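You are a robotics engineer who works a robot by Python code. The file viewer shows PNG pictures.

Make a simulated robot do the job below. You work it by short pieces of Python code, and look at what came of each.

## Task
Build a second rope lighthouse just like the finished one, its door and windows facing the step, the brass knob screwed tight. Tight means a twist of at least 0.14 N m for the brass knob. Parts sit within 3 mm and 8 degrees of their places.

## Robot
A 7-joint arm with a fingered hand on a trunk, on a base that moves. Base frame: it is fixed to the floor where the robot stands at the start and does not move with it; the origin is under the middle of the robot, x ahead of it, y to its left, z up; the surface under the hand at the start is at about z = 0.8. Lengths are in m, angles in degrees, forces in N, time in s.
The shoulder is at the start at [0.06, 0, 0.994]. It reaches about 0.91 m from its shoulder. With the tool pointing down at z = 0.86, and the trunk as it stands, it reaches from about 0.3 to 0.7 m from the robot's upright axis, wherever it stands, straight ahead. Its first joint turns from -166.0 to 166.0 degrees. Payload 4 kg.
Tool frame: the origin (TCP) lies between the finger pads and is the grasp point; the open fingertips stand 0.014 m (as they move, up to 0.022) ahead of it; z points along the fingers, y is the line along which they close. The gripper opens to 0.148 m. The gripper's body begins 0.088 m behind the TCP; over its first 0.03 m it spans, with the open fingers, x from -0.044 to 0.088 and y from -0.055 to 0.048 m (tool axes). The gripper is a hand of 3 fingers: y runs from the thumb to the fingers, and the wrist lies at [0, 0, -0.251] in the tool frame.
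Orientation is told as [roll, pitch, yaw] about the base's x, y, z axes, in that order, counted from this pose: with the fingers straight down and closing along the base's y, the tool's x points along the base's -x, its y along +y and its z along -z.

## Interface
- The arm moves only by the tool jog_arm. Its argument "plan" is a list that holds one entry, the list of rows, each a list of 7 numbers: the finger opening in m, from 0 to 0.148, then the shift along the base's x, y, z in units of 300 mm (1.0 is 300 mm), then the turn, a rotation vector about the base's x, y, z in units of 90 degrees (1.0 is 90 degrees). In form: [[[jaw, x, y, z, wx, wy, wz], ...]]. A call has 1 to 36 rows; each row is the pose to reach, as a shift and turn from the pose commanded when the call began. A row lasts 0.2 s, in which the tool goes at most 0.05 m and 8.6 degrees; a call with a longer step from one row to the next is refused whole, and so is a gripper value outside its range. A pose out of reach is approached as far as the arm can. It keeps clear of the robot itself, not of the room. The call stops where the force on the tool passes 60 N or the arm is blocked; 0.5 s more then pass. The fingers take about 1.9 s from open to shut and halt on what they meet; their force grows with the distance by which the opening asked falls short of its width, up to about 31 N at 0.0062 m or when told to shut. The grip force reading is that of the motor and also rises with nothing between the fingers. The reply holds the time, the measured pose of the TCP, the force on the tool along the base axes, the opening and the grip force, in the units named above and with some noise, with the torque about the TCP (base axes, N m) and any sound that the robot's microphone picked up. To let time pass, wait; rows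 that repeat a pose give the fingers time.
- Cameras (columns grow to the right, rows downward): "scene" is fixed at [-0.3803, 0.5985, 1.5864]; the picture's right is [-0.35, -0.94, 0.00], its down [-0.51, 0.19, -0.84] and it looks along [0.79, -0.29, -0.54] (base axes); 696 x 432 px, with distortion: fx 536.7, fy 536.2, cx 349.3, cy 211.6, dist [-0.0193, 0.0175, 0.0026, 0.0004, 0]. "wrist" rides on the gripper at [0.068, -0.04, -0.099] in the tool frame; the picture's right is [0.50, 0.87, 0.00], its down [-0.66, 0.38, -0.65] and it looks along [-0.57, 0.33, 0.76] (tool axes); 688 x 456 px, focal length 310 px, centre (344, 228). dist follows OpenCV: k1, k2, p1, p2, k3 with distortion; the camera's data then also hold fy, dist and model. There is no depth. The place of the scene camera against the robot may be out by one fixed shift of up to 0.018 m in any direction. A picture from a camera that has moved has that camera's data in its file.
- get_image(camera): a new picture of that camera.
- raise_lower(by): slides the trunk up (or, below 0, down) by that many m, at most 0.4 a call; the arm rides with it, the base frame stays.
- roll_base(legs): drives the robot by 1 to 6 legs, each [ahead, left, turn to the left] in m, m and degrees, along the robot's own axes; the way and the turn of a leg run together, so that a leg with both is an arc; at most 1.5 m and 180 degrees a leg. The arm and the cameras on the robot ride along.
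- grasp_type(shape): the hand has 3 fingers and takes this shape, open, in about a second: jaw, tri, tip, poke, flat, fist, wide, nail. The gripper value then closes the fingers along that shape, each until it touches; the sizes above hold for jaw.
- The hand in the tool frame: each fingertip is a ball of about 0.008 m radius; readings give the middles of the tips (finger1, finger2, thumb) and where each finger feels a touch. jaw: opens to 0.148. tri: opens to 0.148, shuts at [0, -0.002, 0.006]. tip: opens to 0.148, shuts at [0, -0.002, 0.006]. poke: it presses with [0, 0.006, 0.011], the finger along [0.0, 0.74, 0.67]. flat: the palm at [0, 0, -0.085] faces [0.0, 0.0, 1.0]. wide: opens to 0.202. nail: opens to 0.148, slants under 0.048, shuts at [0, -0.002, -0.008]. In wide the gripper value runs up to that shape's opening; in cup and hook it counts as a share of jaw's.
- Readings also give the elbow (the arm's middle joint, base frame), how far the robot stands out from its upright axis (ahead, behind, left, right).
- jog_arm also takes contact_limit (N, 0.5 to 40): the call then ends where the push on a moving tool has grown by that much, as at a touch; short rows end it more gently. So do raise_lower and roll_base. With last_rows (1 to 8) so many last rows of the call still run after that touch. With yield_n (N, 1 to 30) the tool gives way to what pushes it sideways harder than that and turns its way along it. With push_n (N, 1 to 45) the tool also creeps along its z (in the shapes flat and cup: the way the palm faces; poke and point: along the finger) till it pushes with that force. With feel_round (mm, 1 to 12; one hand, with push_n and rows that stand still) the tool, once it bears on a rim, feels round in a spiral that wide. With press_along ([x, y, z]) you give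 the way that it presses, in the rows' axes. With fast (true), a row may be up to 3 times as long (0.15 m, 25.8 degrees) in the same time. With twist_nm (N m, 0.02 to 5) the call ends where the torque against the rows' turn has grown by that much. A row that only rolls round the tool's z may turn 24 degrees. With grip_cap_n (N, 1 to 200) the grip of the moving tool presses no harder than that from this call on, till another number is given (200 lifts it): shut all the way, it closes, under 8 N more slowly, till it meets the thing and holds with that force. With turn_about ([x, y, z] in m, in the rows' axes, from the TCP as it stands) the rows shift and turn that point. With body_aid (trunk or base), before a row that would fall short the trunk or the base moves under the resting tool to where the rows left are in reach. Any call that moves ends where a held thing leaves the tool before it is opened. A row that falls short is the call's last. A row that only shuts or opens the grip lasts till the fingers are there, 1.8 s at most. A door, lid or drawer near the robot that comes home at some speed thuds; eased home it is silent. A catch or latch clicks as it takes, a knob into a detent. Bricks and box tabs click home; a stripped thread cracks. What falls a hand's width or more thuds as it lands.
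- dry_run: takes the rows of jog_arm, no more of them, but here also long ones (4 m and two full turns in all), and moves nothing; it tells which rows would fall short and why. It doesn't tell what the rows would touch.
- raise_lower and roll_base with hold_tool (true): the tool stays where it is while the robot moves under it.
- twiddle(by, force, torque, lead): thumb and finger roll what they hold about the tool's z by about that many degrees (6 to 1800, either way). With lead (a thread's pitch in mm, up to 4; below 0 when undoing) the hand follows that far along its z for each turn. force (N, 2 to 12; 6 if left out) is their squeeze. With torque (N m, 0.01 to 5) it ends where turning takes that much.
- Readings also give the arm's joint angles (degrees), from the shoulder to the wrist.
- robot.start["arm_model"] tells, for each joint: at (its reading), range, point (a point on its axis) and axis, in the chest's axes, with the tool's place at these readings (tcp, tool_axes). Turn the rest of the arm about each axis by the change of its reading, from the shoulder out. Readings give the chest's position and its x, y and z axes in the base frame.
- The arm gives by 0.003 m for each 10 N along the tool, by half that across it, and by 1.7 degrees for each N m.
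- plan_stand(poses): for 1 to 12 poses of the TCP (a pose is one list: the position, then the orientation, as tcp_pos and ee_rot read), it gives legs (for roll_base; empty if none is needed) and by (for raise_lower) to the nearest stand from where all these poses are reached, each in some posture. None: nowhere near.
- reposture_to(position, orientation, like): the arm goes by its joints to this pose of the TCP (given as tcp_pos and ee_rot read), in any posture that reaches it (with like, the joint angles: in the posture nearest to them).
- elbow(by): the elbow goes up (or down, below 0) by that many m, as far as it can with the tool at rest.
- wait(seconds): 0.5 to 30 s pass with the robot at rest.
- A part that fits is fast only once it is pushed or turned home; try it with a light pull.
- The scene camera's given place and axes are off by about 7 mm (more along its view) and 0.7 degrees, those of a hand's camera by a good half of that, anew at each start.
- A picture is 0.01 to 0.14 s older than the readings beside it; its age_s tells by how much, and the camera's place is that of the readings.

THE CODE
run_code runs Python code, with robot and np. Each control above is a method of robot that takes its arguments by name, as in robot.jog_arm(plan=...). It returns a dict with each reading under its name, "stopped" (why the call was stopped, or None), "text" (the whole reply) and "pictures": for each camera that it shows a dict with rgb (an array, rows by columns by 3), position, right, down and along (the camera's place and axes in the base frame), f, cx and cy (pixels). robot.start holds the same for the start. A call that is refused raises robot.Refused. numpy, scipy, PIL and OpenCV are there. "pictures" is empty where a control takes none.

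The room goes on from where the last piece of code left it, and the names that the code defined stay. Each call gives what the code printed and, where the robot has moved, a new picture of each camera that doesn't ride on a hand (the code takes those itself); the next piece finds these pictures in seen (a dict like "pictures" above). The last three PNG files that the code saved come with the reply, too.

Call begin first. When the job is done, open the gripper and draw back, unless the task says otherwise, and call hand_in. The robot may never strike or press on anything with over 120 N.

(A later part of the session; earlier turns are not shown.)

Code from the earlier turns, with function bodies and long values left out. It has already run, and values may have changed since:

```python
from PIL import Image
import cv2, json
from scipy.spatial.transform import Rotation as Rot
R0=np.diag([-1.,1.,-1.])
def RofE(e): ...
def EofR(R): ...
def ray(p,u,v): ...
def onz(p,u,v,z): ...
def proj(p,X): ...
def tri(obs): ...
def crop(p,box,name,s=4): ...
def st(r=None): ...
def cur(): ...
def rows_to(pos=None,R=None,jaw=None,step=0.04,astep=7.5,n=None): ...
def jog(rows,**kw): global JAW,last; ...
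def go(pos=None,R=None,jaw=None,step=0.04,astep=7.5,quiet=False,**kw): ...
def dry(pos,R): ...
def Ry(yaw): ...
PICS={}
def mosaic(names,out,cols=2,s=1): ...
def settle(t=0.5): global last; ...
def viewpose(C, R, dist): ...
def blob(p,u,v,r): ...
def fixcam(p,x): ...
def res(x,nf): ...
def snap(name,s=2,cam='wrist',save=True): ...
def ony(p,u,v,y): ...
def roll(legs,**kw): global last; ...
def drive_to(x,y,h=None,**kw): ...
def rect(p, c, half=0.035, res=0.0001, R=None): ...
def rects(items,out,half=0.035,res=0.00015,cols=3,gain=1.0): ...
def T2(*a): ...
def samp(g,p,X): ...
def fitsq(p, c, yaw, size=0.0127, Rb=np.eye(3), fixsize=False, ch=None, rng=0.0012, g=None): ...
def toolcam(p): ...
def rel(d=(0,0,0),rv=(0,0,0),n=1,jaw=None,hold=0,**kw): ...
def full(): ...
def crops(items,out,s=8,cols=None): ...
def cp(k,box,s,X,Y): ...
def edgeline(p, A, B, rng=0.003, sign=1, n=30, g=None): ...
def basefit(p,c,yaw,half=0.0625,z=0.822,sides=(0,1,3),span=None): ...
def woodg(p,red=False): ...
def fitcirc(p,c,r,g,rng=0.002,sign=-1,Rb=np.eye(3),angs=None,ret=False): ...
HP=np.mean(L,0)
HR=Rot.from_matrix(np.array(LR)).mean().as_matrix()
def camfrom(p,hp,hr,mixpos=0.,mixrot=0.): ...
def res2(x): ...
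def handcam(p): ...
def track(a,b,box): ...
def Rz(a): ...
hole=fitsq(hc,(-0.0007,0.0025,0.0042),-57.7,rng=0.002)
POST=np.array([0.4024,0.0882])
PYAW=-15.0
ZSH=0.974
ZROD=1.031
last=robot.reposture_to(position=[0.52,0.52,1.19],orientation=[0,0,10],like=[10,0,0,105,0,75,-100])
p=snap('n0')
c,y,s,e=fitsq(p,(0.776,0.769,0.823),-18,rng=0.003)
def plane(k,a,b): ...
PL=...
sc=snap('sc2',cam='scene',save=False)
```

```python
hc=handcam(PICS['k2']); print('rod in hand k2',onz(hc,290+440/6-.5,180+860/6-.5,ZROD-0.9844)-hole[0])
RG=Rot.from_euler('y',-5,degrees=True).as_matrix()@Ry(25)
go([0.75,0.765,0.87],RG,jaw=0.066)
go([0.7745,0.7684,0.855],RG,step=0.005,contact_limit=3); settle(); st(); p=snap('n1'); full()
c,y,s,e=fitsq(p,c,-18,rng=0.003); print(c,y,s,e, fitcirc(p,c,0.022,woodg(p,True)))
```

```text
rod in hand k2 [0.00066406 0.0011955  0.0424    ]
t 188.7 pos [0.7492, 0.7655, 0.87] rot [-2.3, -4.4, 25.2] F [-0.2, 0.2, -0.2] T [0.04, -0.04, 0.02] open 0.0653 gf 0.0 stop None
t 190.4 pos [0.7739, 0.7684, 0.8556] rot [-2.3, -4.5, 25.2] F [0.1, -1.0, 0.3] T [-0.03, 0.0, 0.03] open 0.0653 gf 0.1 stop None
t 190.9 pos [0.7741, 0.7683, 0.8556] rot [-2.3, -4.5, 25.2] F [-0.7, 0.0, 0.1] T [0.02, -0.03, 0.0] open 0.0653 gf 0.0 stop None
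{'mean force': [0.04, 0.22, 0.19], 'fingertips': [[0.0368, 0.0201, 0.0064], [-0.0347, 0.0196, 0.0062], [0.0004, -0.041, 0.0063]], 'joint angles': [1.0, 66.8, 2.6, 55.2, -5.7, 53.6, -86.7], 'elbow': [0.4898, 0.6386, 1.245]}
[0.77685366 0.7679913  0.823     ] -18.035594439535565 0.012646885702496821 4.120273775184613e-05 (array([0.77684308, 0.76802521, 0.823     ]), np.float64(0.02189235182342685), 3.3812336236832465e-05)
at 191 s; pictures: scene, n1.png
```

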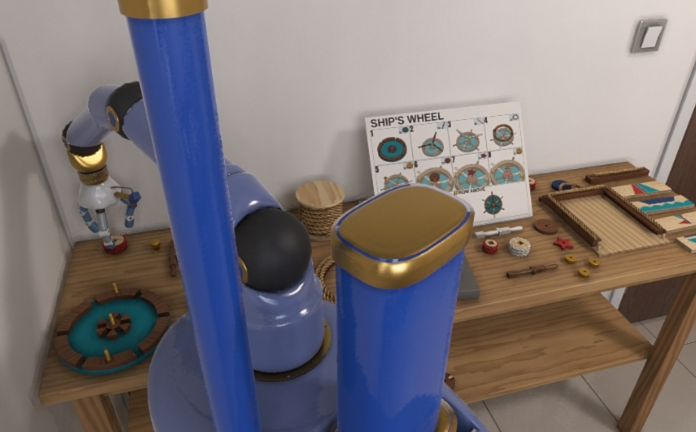

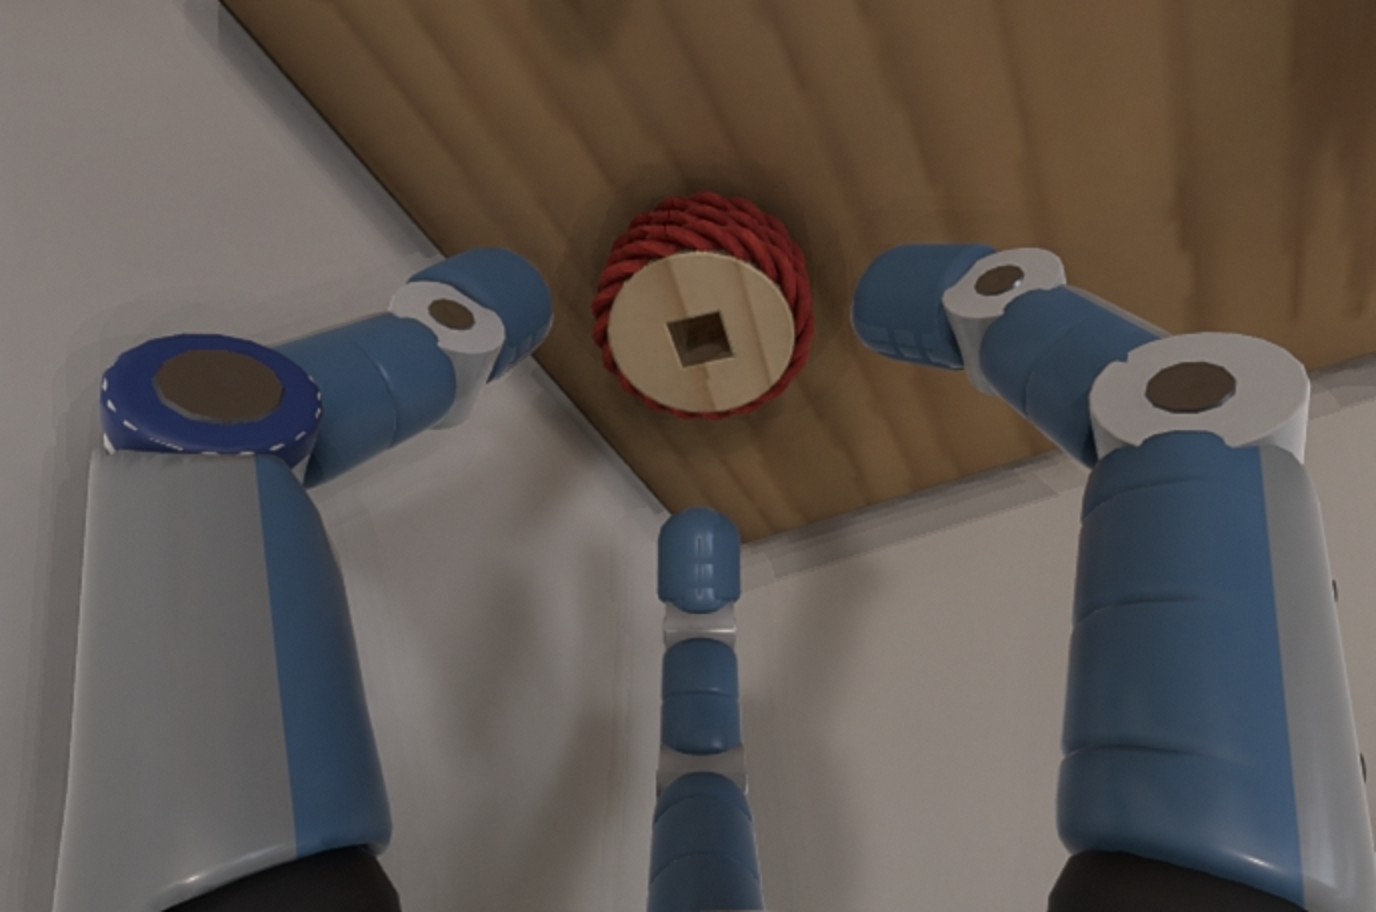

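```python
def relcam(p,rot=None):
    # camera relative to the TCP, base-aligned axes, from the fixed mount
    s=p['state']; Rw=Rot.from_euler('xyz',s['ee_rot'],degrees=True).as_matrix() if rot is None else rot
    q=dict(p); q['position']=Rw@HP; q['right'],q['down'],q['along']=(Rw@HR).T; return q
def RW(e=None): return Rot.from_euler('xyz',last['ee_rot'] if e is None else e,degrees=True).as_matrix()
def ringrel(p,z,yaw,r=None,red=False,c0=None,rot=None):
    # held ring's top in the TCP-centred frame; height from the known disc radius r
    q=relcam(p,rot); g=woodg(q,red); c=np.array([0,0,z]) if c0 is None else np.array(c0)
    c,y,s,e=fitsq(q,c,yaw,rng=0.003); c,y,s,e=fitsq(q,c,y)
    cc,rr,e2=fitcirc(q,c,r,g)
    k=r/rr; c=q['position']+(c-q['position'])*k
    return c,y,s*k,k
q=relcam(p); c1,y,s,e=fitsq(q,c-np.array(last['tcp_pos']),-18,rng=0.003); print(c1, fitcirc(q,c1,0.022,woodg(q,True)))
rel((c1[0]-0.0005,c1[1],0.8197-last['tcp_pos'][2]),n=9,contact_limit=3); settle(); st(); full()
p=snap('n2',save=False); print(ringrel(p,0.0035,-18,0.0219,True))
rel(jaw=0.0,n=1,hold=2,grip_cap_n=10); st(); full(); RWG=RW()
p=snap('n3',save=False); print(ringrel(p,0.0035,-18,0.0219,True))
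rel((-0.004,0,0.03),n=4,hold=1); st(); full()
p=snap('n4'); print(ringrel(p,0.0035,-18,0.0219,True,rot=RWG))
```

```text
[ 0.0014304  -0.00082944 -0.0326    ] (array([ 0.00141289, -0.00080564, -0.0326    ]), np.float64(0.021815781441969634), 3.934160458901559e-05)
t 193.6 pos [0.7759, 0.7672, 0.82] rot [-2.3, -4.5, 25.2] F [-0.1, -0.4, 1.1] T [0.02, -0.03, -0.01] open 0.0653 gf 0.1 stop None
{'mean force': [-0.09, -0.04, -0.13], 'fingertips': [[0.0368, 0.0201, 0.0064], [-0.0347, 0.0196, 0.0062], [0.0004, -0.041, 0.0063]], 'joint angles': [1.1, 71.1, 2.6, 53.1, -5.9, 51.4, -86.6], 'elbow': [0.4985, 0.6383, 1.2235]}
(array([ 0.00039396, -0.00035839,  0.0026062 ]), np.float64(-17.83452243569942), np.float64(0.012639452642313498), np.float64(1.0101509897895178))
t 195.2 pos [0.7759, 0.7672, 0.8199] rot [-2.3, -4.5, 25.2] F [-0.4, 0.2, 1.4] T [0.0, -0.03, 0.01] open 0.0479 gf 9.6 stop None
{'mean force': [-0.04, -0.12, 0.18], 'fingertips': [[0.0273, 0.0167, 0.0057], [-0.0293, 0.0169, 0.0057], [0.0006, -0.0314, 0.0057]], 'touch': [[0.0225, 0.0128, 0.0063], [-0.0254, 0.0139, 0.0048], [-0.0014, -0.0256, 0.0062]], 'joint angles': [1.1, 71.2, 2.6, 53.1, -5.9, 51.4, -86.6], 'elbow': [0.4985, 0.6383, 1.2235], "joints allow a turn about the tool's z of": [280.0, -100.0]}
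(array([-0.00010124,  0.00112644,  0.00309356]), np.float64(-17.410359599850636), np.float64(0.012637733238338377), np.float64(1.004615926768884))
t 196.4 pos [0.7714, 0.7671, 0.8498] rot [-2.2, -4.7, 25.2] F [-0.6, 0.1, -0.5] T [0.01, 0.03, 0.01] open 0.0479 gf 10.0 stop None
{'fingertips': [[0.0273, 0.0167, 0.0057], [-0.0293, 0.0169, 0.0057], [0.0006, -0.0314, 0.0057]], 'touch': [[0.0229, 0.0132, 0.0059], [-0.0246, 0.0137, 0.0055], [-0.0007, -0.0256, 0.0054]], 'joint angles': [1.1, 66.7, 2.8, 56.6, -6.0, 52.3, -86.4], 'elbow': [0.4897, 0.6389, 1.245], "joints allow a turn about the tool's z of": [280.0, -100.0]}
(array([-0.00010149,  0.00112446,  0.00309637]), np.float64(-17.348210071964434), np.float64(0.01263253452741326), np.float64(1.0045840142806064))
at 196 s; pictures: scene, n4.png
```

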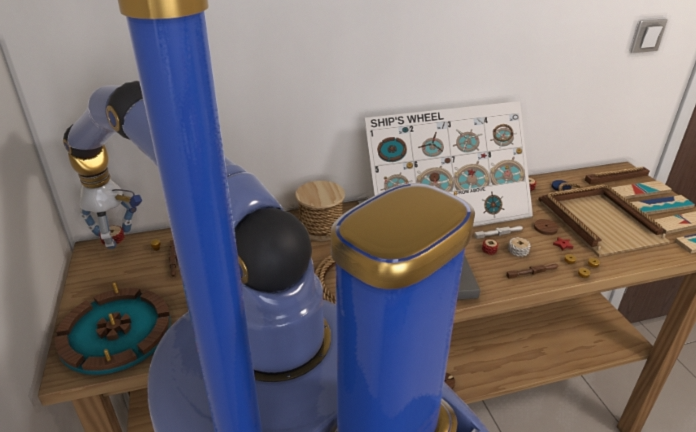

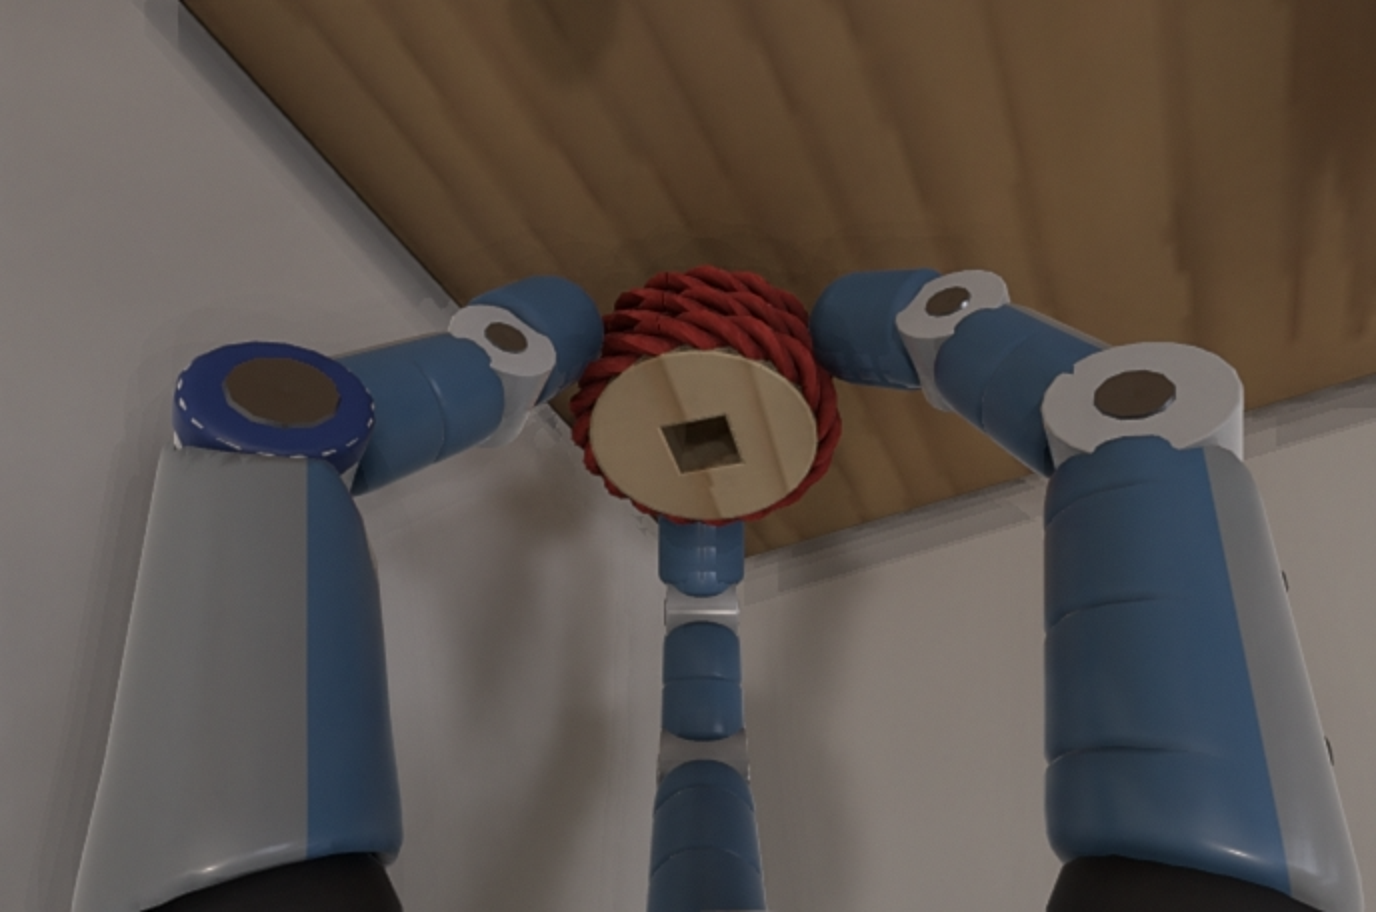

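```python
held,hy,_,_=ringrel(p,0.0031,-17.4,0.0219,True,rot=RWG)
DY=PYAW-hy-90; RP=Rz(DY)@RWG@R0; off=Rz(DY)@held; print(DY,off,EofR(RP))
def overlay(p,name,box=(230,0,460,200),s=5,ztop=None):
    im=np.array(Image.fromarray(p['rgb']).crop(box).resize(((box[2]-box[0])*s,(box[3]-box[1])*s),Image.BICUBIC))
    def poly(P,col):
        uv=(proj(p,P)-np.array(box[:2])+0.5)*s; cv2.polylines(im,[np.round(uv).astype(np.int32)],True,col,1,cv2.LINE_AA)
    def sq(h,z): return np.array([[POST[0],POST[1],z]])+np.array([[h,h,0],[h,-h,0],[-h,-h,0],[-h,h,0]])@Rz(PYAW).T
    poly(sq(0.006,ZSH),(0,255,0)); poly(sq(0.0625,0.824),(0,255,0))
    if ztop: poly(sq(0.006,ztop),(0,255,255))
    a=np.linspace(0,6.28,20); poly(np.stack([POST[0]+0.003*np.cos(a),POST[1]+0.003*np.sin(a),0*a+ZROD],1),(255,0,255))
    Image.fromarray(im).save(name)
go([0.73,0.75,0.94],RWG@R0)
go([0.62,0.64,1.14],RWG@R0)
go([0.52,0.30,1.14],Rz(-50)@RWG@R0)
tgt=POST-off[:2]
go([*tgt,1.12],RP)
go([*tgt,1.075],RP); settle(); st(); full(); p=snap('o0',save=False); overlay(p,'a.png',ztop=0.847)
```

```text
-87.6518416855089 [0.00111926 0.00014751 0.00309651] [ -2.3         -4.5        -62.45184169]
t 197.4 pos [0.7304, 0.7506, 0.9393] rot [-2.3, -4.6, 25.1] F [0.3, -0.2, -0.3] T [-0.02, 0.02, 0.0] open 0.0479 gf 10.3 stop None
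t 199.3 pos [0.6186, 0.6412, 1.1407] rot [-2.1, -4.4, 25.0] F [-0.2, 0.2, -0.1] T [0.01, 0.07, 0.01] open 0.048 gf 9.5 stop None
t 202.0 pos [0.5231, 0.2992, 1.1396] rot [-2.5, -4.2, -24.5] F [0.6, -0.8, 0.2] T [0.02, 0.0, 0.01] open 0.0481 gf 10.1 stop None
t 203.9 pos [0.4001, 0.0888, 1.1188] rot [-2.1, -4.7, -62.6] F [-0.5, 0.1, -0.7] T [0.01, 0.03, 0.02] open 0.0481 gf 10.0 stop None
t 204.8 pos [0.4013, 0.0879, 1.0748] rot [-2.3, -4.7, -62.5] F [0.1, 0.0, -0.2] T [0.0, -0.01, 0.01] open 0.0481 gf 10.1 stop None
t 205.3 pos [0.4012, 0.0878, 1.0749] rot [-2.3, -4.7, -62.5] F [-0.3, -0.2, -1.0] T [-0.01, -0.03, -0.04] open 0.0481 gf 10.0 stop None
{'mean force': [-0.08, -0.03, -0.2], 'fingertips': [[0.0266, 0.0158, 0.0055], [-0.0294, 0.0169, 0.0051], [0.0004, -0.0309, 0.0058]], 'touch': [[0.022, 0.0128, 0.0057], [-0.0249, 0.0144, 0.0056], [-0.0016, -0.0248, 0.0057]], 'joint angles': [58.8, 22.3, -36.3, 100.6, 13.2, 56.9, -101.3], 'elbow': [0.3101, 0.401, 1.4466]}
at 205 s; pictures: scene, a.png
```

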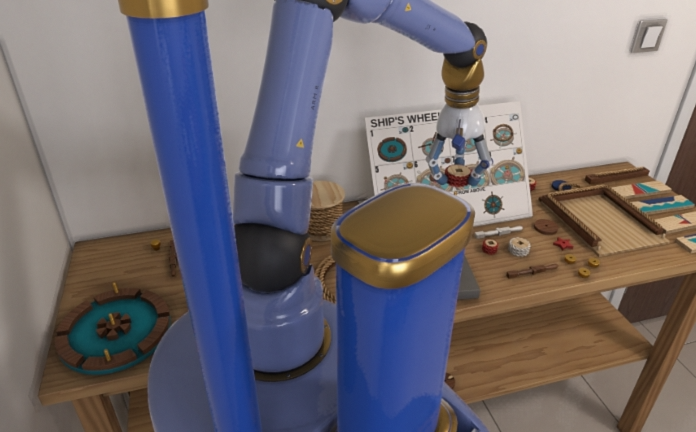

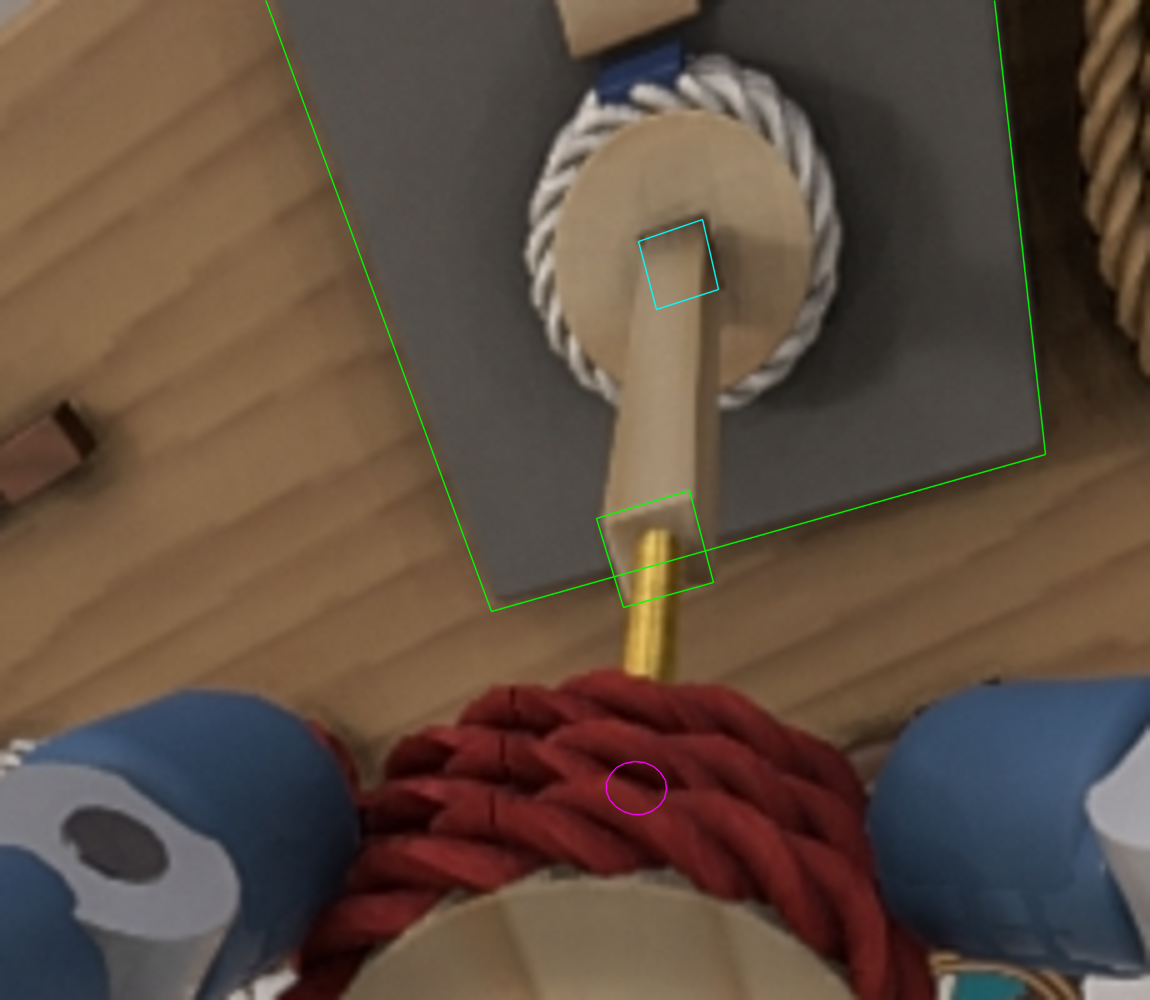

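```python
crop(PICS['m1'],(365,205,475,345),'a.png',8)
crop(PICS['k4'],(295,50,410,165),'b.png',8)
go([*tgt,1.12],RP)
dry([*tgt,1.12],Rz(90)@RP); dry([*tgt,0.95],Rz(90)@RP)
```

```text
t 206.1 pos [0.4015, 0.0868, 1.1215] rot [-2.3, -4.2, -62.6] F [-0.2, -0.2, 0.4] T [0.03, 0.0, 0.02] open 0.0481 gf 10.0 stop None
every row is in reach
fingertips at the last pose, as now bent (base frame): [[0.37, 0.091, 1.112], [0.419, 0.117, 1.117], [0.416, 0.062, 1.115]]
every row is in reach
fingertips at the last pose, as now bent (base frame): [[0.37, 0.091, 0.942], [0.419, 0.117, 0.947], [0.416, 0.062, 0.945]]
at 206 s; pictures: scene, a.png, b.png
```

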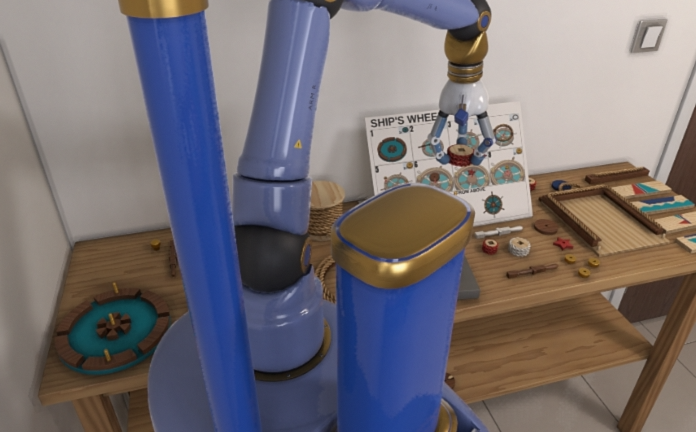

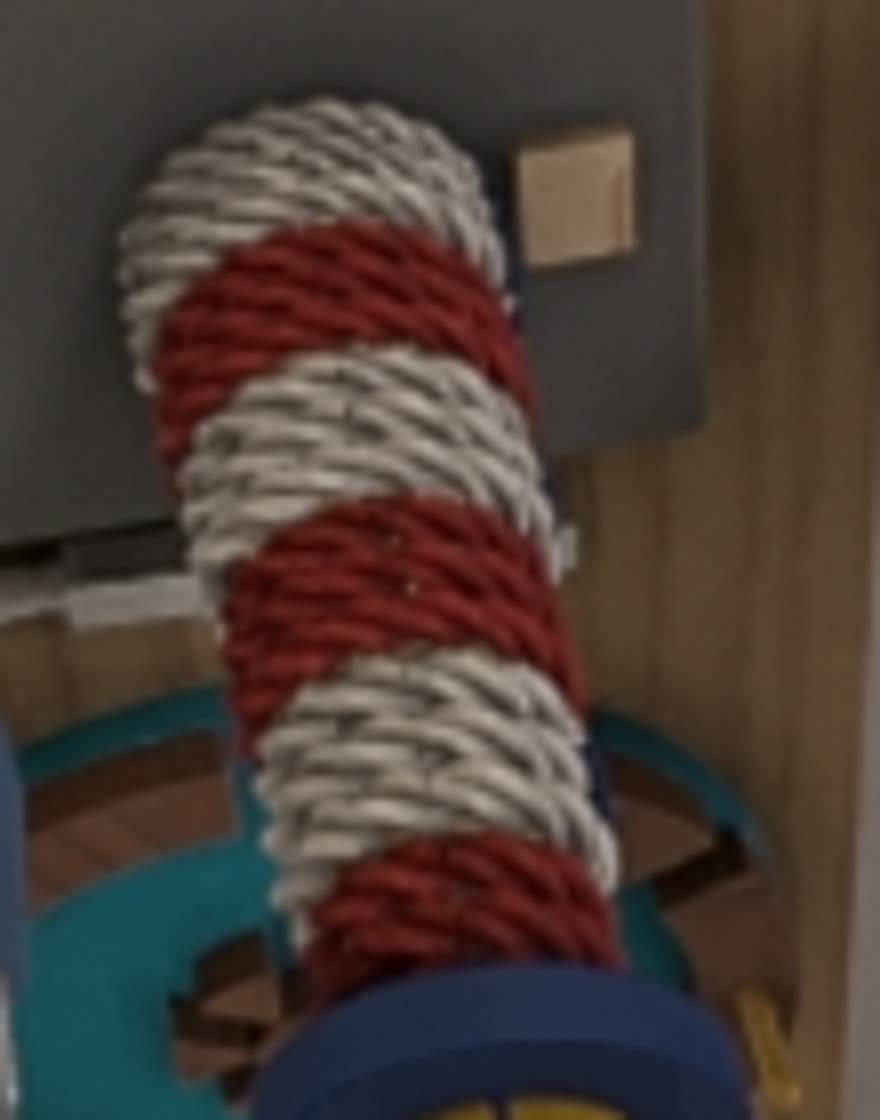

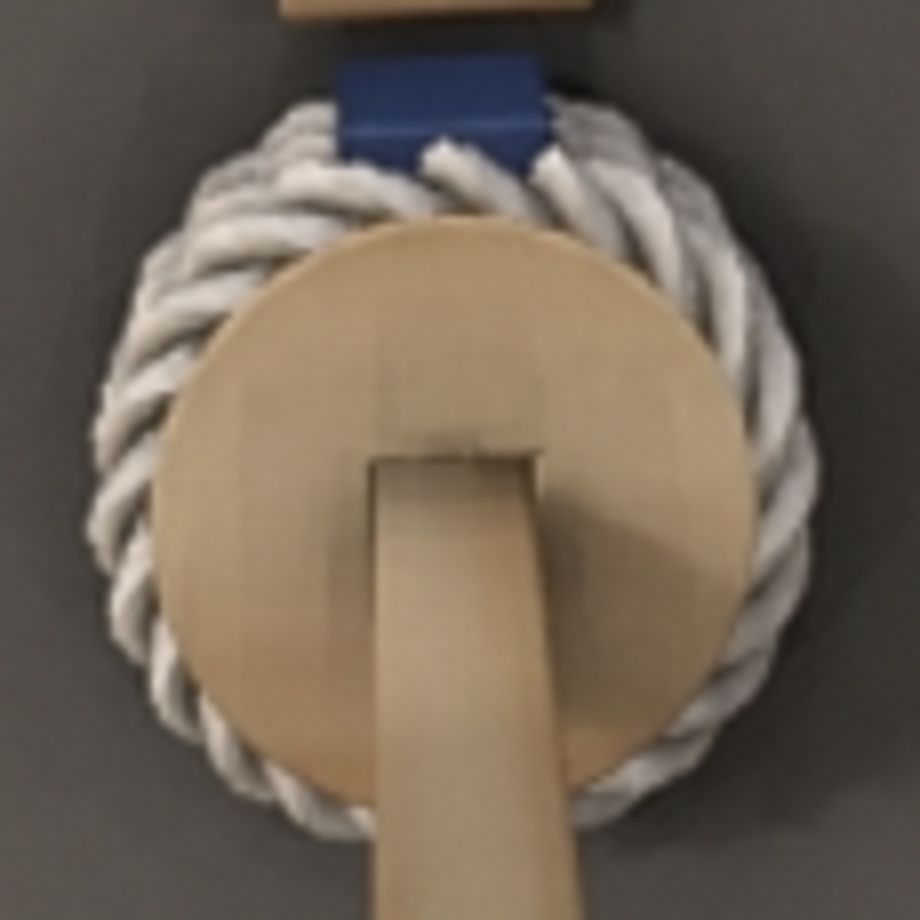

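```python
DY=PYAW-hy; RP=Rz(DY)@RWG@R0; off=Rz(DY)@held; tgt=POST-off[:2]
go([*tgt,1.12],RP); full()
go([*tgt,1.065],RP); settle(); st(); full(); p=snap('o1',save=False); overlay(p,'a.png',ztop=0.847)
print(ringrel(p,0.0031,-15,0.0219,True))
```

```text
t 209.2 pos [0.4031, 0.0888, 1.1209] rot [-2.4, -4.4, 27.4] F [0.1, 0.5, -0.1] T [-0.04, 0.03, 0.01] open 0.0479 gf 10.0 stop None
{'fingertips': [[0.0269, 0.016, 0.0067], [-0.0294, 0.0169, 0.0051], [0.0004, -0.0309, 0.0058]], 'touch': [[0.0221, 0.0137, 0.0055], [-0.0259, 0.0142, 0.0048], [-0.0008, -0.0262, 0.0065]], 'joint angles': [121.6, 22.1, 39.5, 93.3, -10.4, 66.9, -172.9], 'elbow': [0.2005, 0.3484, 1.4476], "joints allow a turn about the tool's z of": [360.0, -40.0]}
t 210.4 pos [0.4026, 0.0861, 1.0634] rot [-2.3, -4.5, 27.9] F [0.6, 0.0, -0.4] T [0.01, 0.02, 0.01] open 0.048 gf 10.4 stop None
t 210.9 pos [0.4007, 0.0856, 1.0645] rot [-2.3, -4.5, 27.9] F [0.0, -0.5, -0.5] T [0.02, -0.01, 0.01] open 0.048 gf 9.9 stop None
{'mean force': [-0.1, 0.13, 0.05], 'fingertips': [[0.0269, 0.016, 0.0067], [-0.0294, 0.0169, 0.0051], [0.0004, -0.0309, 0.0058]], 'touch': [[0.0234, 0.0132, 0.0061], [-0.0252, 0.0144, 0.0051], [-0.0006, -0.0256, 0.0059]], 'joint angles': [124.3, 27.5, 43.0, 98.5, -16.2, 59.1, -169.4], 'elbow': [0.1883, 0.3224, 1.4354]}
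(array([-0.00027362,  0.00011661,  0.00379233]), np.float64(-14.773515725023692), np.float64(0.012621991836766863), np.float64(0.9921726993926384))
at 211 s; pictures: scene, a.png
```

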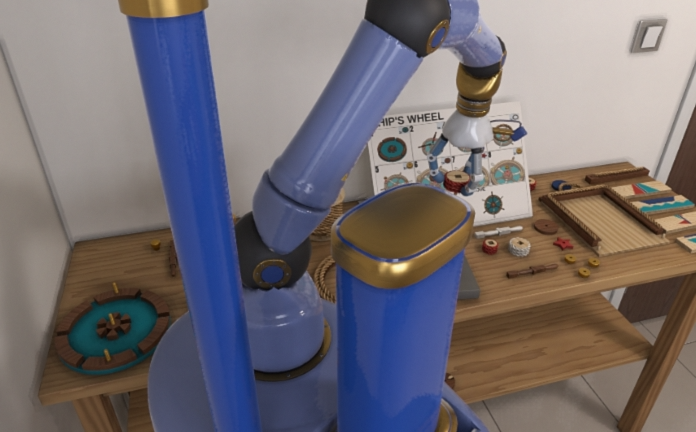

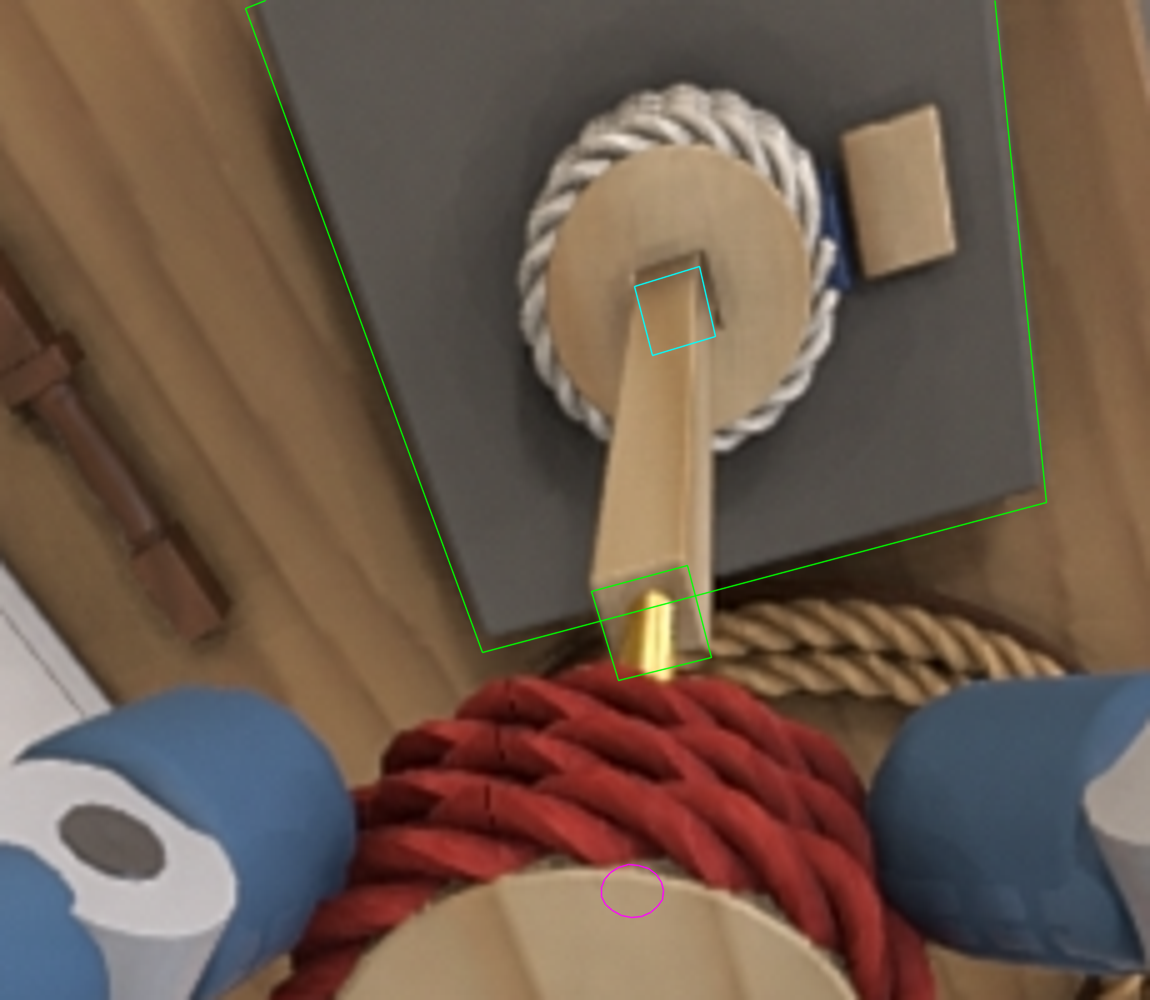

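```python
q=relcam(p); cs=[onz(q,230+X/5-.5,Y/5-.5,ZSH-1.0645) for X,Y in[(591,585),(686,563),(709,652)]]; sh=(cs[0]+cs[2])/2; print('shoulder rel',sh)
h=ringrel(p,0.0031,-15,0.0219,True)[0]; d=sh-h; print(d)
rel((d[0],d[1],-0.01),n=2,hold=1); st()
rel((0,0,-0.048),n=12,contact_limit=2.5); settle(); st(); full()
p=snap('o2',save=False); crops([('o2',(290,170,420,320))],'a.png',6)
```

```text
shoulder rel [ 0.00122576  0.00413726 -0.0905    ]
[ 0.00149938  0.00402065 -0.09429233]
t 211.7 pos [0.4021, 0.0897, 1.0531] rot [-2.3, -4.5, 27.9] F [0.4, -0.4, 0.8] T [0.0, 0.01, -0.01] open 0.048 gf 10.0 stop None
t 215.0 pos [0.4029, 0.0902, 1.0068] rot [-2.3, -4.5, 27.9] F [-0.3, -1.4, 0.8] T [-0.04, -0.01, -0.02] open 0.048 gf 10.1 stop None
{'mean force': [-0.07, 0.13, -0.36], 'fingertips': [[0.0269, 0.016, 0.0067], [-0.0294, 0.0169, 0.0051], [0.0004, -0.0309, 0.0058]], 'touch': [[0.0231, 0.013, 0.006], [-0.0252, 0.0137, 0.0048], [-0.0007, -0.0262, 0.006]], 'joint angles': [124.4, 32.7, 43.8, 103.4, -22.6, 51.4, -164.5], 'elbow': [0.1898, 0.2979, 1.417]}
at 215 s; pictures: scene, a.png
```

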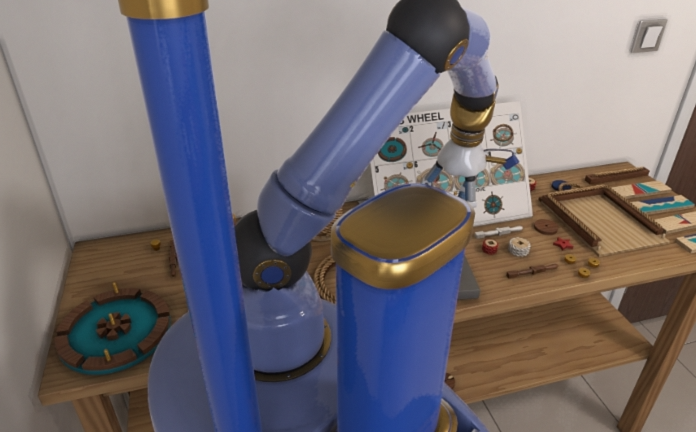

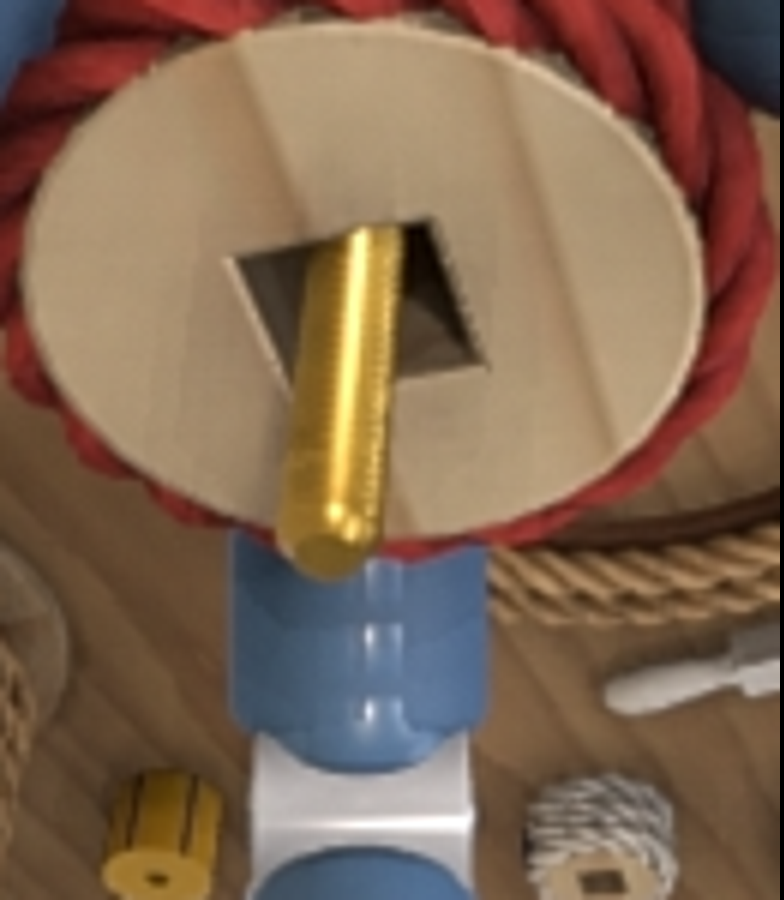

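```python
q=relcam(p); rt=onz(q,290+326/6-.5,170+555/6-.5,ZROD-1.0065); print(rt, 'hole',h, 'diff',rt-h)
cc=fitcirc(q,h,0.0219,woodg(q,True)); print(cc)
rel((0.0,0.0,-0.022),n=22,contact_limit=2.0); st(); settle(); st(); full()
p=snap('o3',save=False); crops([('o3',(280,170,420,350))],'a.png',5)
```

```text
[-2.95187127e-05 -7.40577450e-04  2.45000000e-02] hole [-0.00027362  0.00011661  0.00379233] diff [ 0.0002441  -0.00085719  0.02070767]
(array([-0.00032345,  0.00015354,  0.00379233]), np.float64(0.021894593464476267), 0.00014296642569805348)
t 217.5 pos [0.4024, 0.0898, 0.9983] rot [-2.3, -4.5, 27.9] F [0.5, 0.5, 0.0] T [-0.02, 0.03, -0.01] open 0.0475 gf 10.6 stop stopped in row 10: the force on the tool changed by as much as was asked; the commanded pose now lies on the row's line, as far along as the tool got
t 218.0 pos [0.4024, 0.0897, 0.9982] rot [-2.3, -4.5, 27.9] F [-0.6, 0.0, 0.5] T [-0.02, 0.01, -0.01] open 0.0475 gf 10.6 stop None
{'mean force': [-0.18, -0.23, 0.79], 'fingertips': [[0.0269, 0.016, 0.0067], [-0.0294, 0.0162, 0.0063], [0.0004, -0.0309, 0.0058]], 'touch': [[0.0213, 0.0135, 0.0061], [-0.025, 0.0139, 0.0047], [-0.0002, -0.027, 0.0056]], 'joint angles': [123.9, 33.5, 43.2, 103.8, -23.2, 50.3, -164.0], 'elbow': [0.1902, 0.2946, 1.4143]}
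at 218 s; pictures: scene, a.png
```

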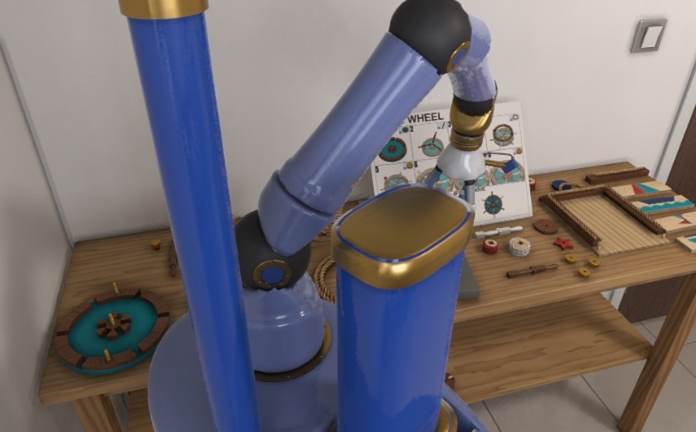

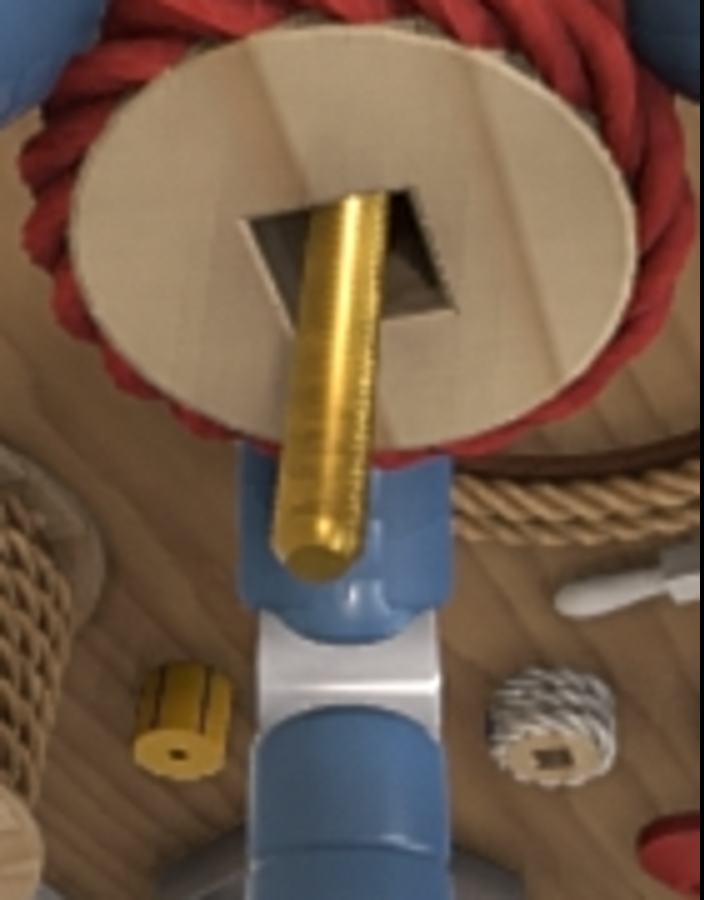

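```python
q=relcam(p); h=ringrel(p,0.0038,-15,0.0219,True,c0=h)[0]; rt=onz(q,280+316/5-.5,170+562/5-.5,ZROD-0.9982); print(rt,h,'diff',rt-h)
rel((-0.0002,-0.0015,0.003),n=2,hold=1); st()
rel((0.0,0.0,-0.016),n=16,contact_limit=2.0); st(); settle(); st(); full()
p=snap('o4',save=False); crops([('o3',(280,170,420,350)),('o4',(280,170,420,350))],'a.png',5)
```

```text
[-0.0003255  -0.00077472  0.0328    ] [0.00012145 0.00087895 0.00328824] diff [-0.00044695 -0.00165366  0.02951176]
t 218.9 pos [0.4025, 0.0892, 1.0011] rot [-2.3, -4.5, 27.9] F [0.5, 0.2, -0.7] T [0.03, -0.02, -0.01] open 0.0478 gf 9.8 stop None
t 220.9 pos [0.4033, 0.0881, 0.9962] rot [-2.3, -4.5, 27.9] F [-0.5, 0.4, 0.4] T [-0.04, 0.05, -0.01] open 0.0479 gf 9.3 stop stopped in row 8: the force on the tool changed by as much as was asked; the commanded pose now lies on the row's line, as far along as the tool got
t 221.4 pos [0.4033, 0.0881, 0.9963] rot [-2.3, -4.5, 27.9] F [0.0, -0.9, -0.3] T [-0.04, 0.0, 0.0] open 0.0479 gf 9.9 stop None
{'mean force': [-0.3, -0.87, 0.45], 'fingertips': [[0.0269, 0.016, 0.0067], [-0.029, 0.0169, 0.005], [0.0004, -0.0309, 0.0058]], 'touch': [[0.0226, 0.0128, 0.006], [-0.0257, 0.014, 0.0049], [-0.001, -0.0259, 0.0061]], 'joint angles': [123.8, 33.8, 42.9, 103.7, -23.4, 50.2, -164.1], 'elbow': [0.1902, 0.29, 1.4163]}
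at 221 s; pictures: scene, a.png
```

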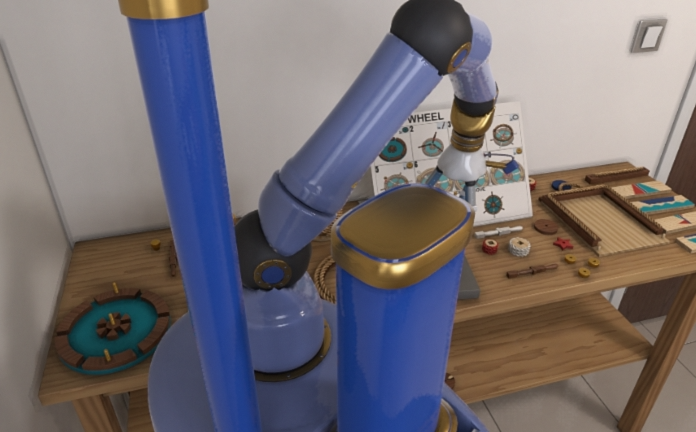

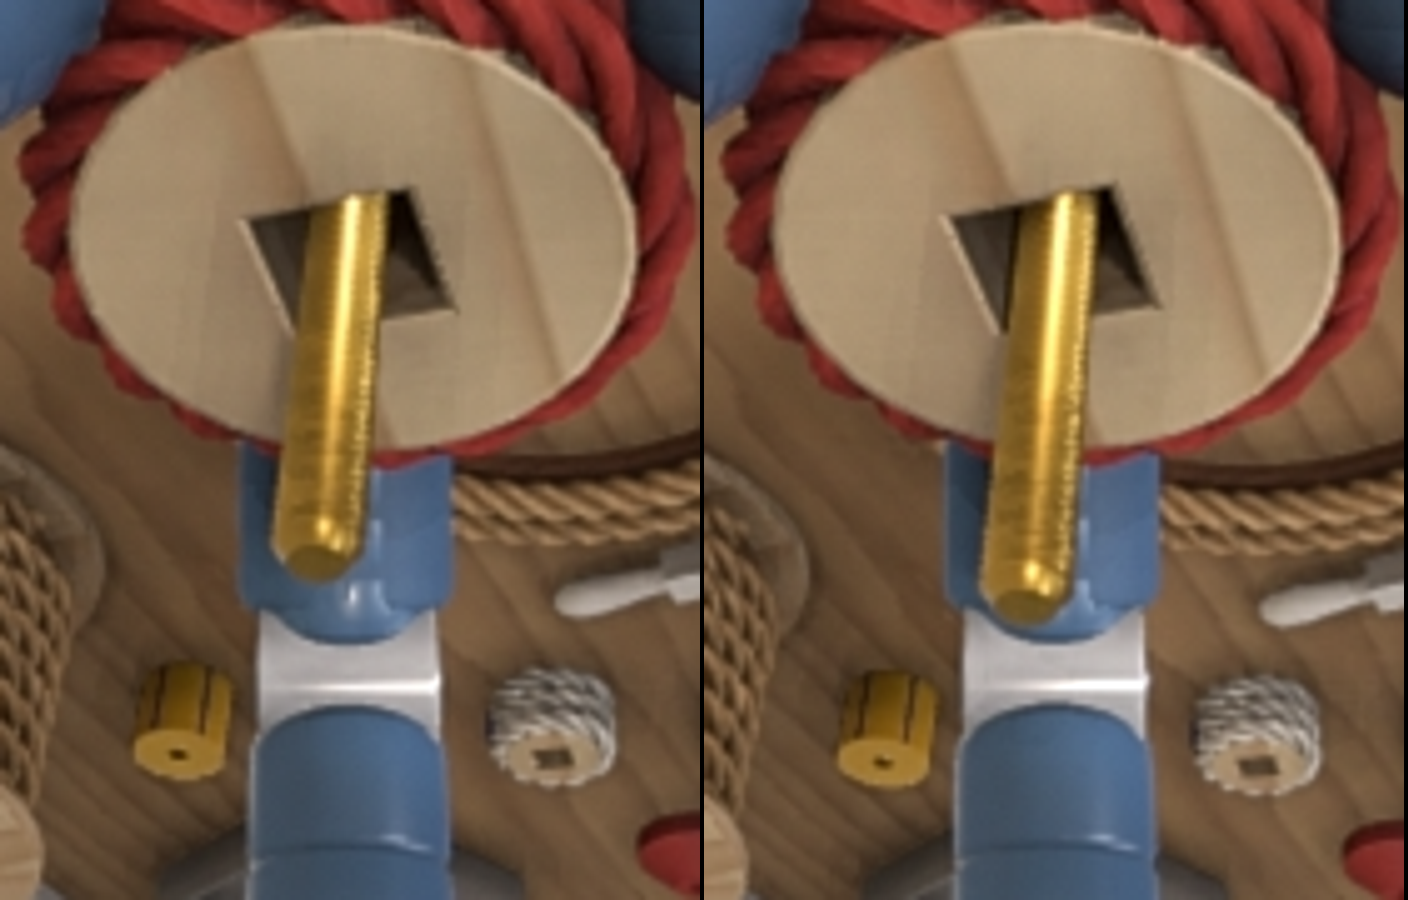

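```python
q=relcam(p); h=ringrel(p,0.0038,-15,0.0219,True,c0=h)[0]; rt=onz(q,280+321/5-.5,170+603/5-.5,ZROD-0.9963); print(rt,h,'diff',rt-h)
rel((-0.0004,-0.001,0.001),n=1,hold=1); st()
rel((0.0,0.0,-0.014),n=14,contact_limit=2.5); st(); settle(); st(); full()
p=snap('o5',save=False); crops([('o4',(280,170,420,350)),('o5',(280,170,420,350))],'a.png',5)
```

```text
[0.0001829  0.00086118 0.0347    ] [4.13034763e-05 6.73787935e-04 3.27672457e-03] diff [0.0001416  0.00018739 0.03142328]
t 221.9 pos [0.4022, 0.0878, 0.9967] rot [-2.3, -4.5, 27.9] F [0.1, -0.8, -0.4] T [0.0, 0.02, -0.03] open 0.0479 gf 10.5 stop None
t 223.5 pos [0.4028, 0.0869, 0.9949] rot [-2.3, -4.5, 27.9] F [-0.7, 0.3, -0.4] T [-0.02, 0.06, 0.01] open 0.0478 gf 9.9 stop stopped in row 5: the force on the tool changed by as much as was asked; the commanded pose now lies on the row's line, as far along as the tool got
t 224.0 pos [0.4028, 0.0869, 0.9949] rot [-2.3, -4.5, 27.9] F [-0.5, -0.4, -0.4] T [-0.03, 0.04, -0.02] open 0.0478 gf 10.0 stop None
{'mean force': [-0.84, -0.3, -0.74], 'fingertips': [[0.0279, 0.0158, 0.0054], [-0.029, 0.0169, 0.005], [0.0004, -0.0309, 0.0058]], 'touch': [[0.0231, 0.0127, 0.0052], [-0.0252, 0.0146, 0.006], [-0.0012, -0.0264, 0.0059]], 'joint angles': [123.8, 34.0, 42.7, 103.6, -23.5, 50.0, -164.2], 'elbow': [0.189, 0.2907, 1.4105]}
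at 224 s; pictures: scene, a.png
```

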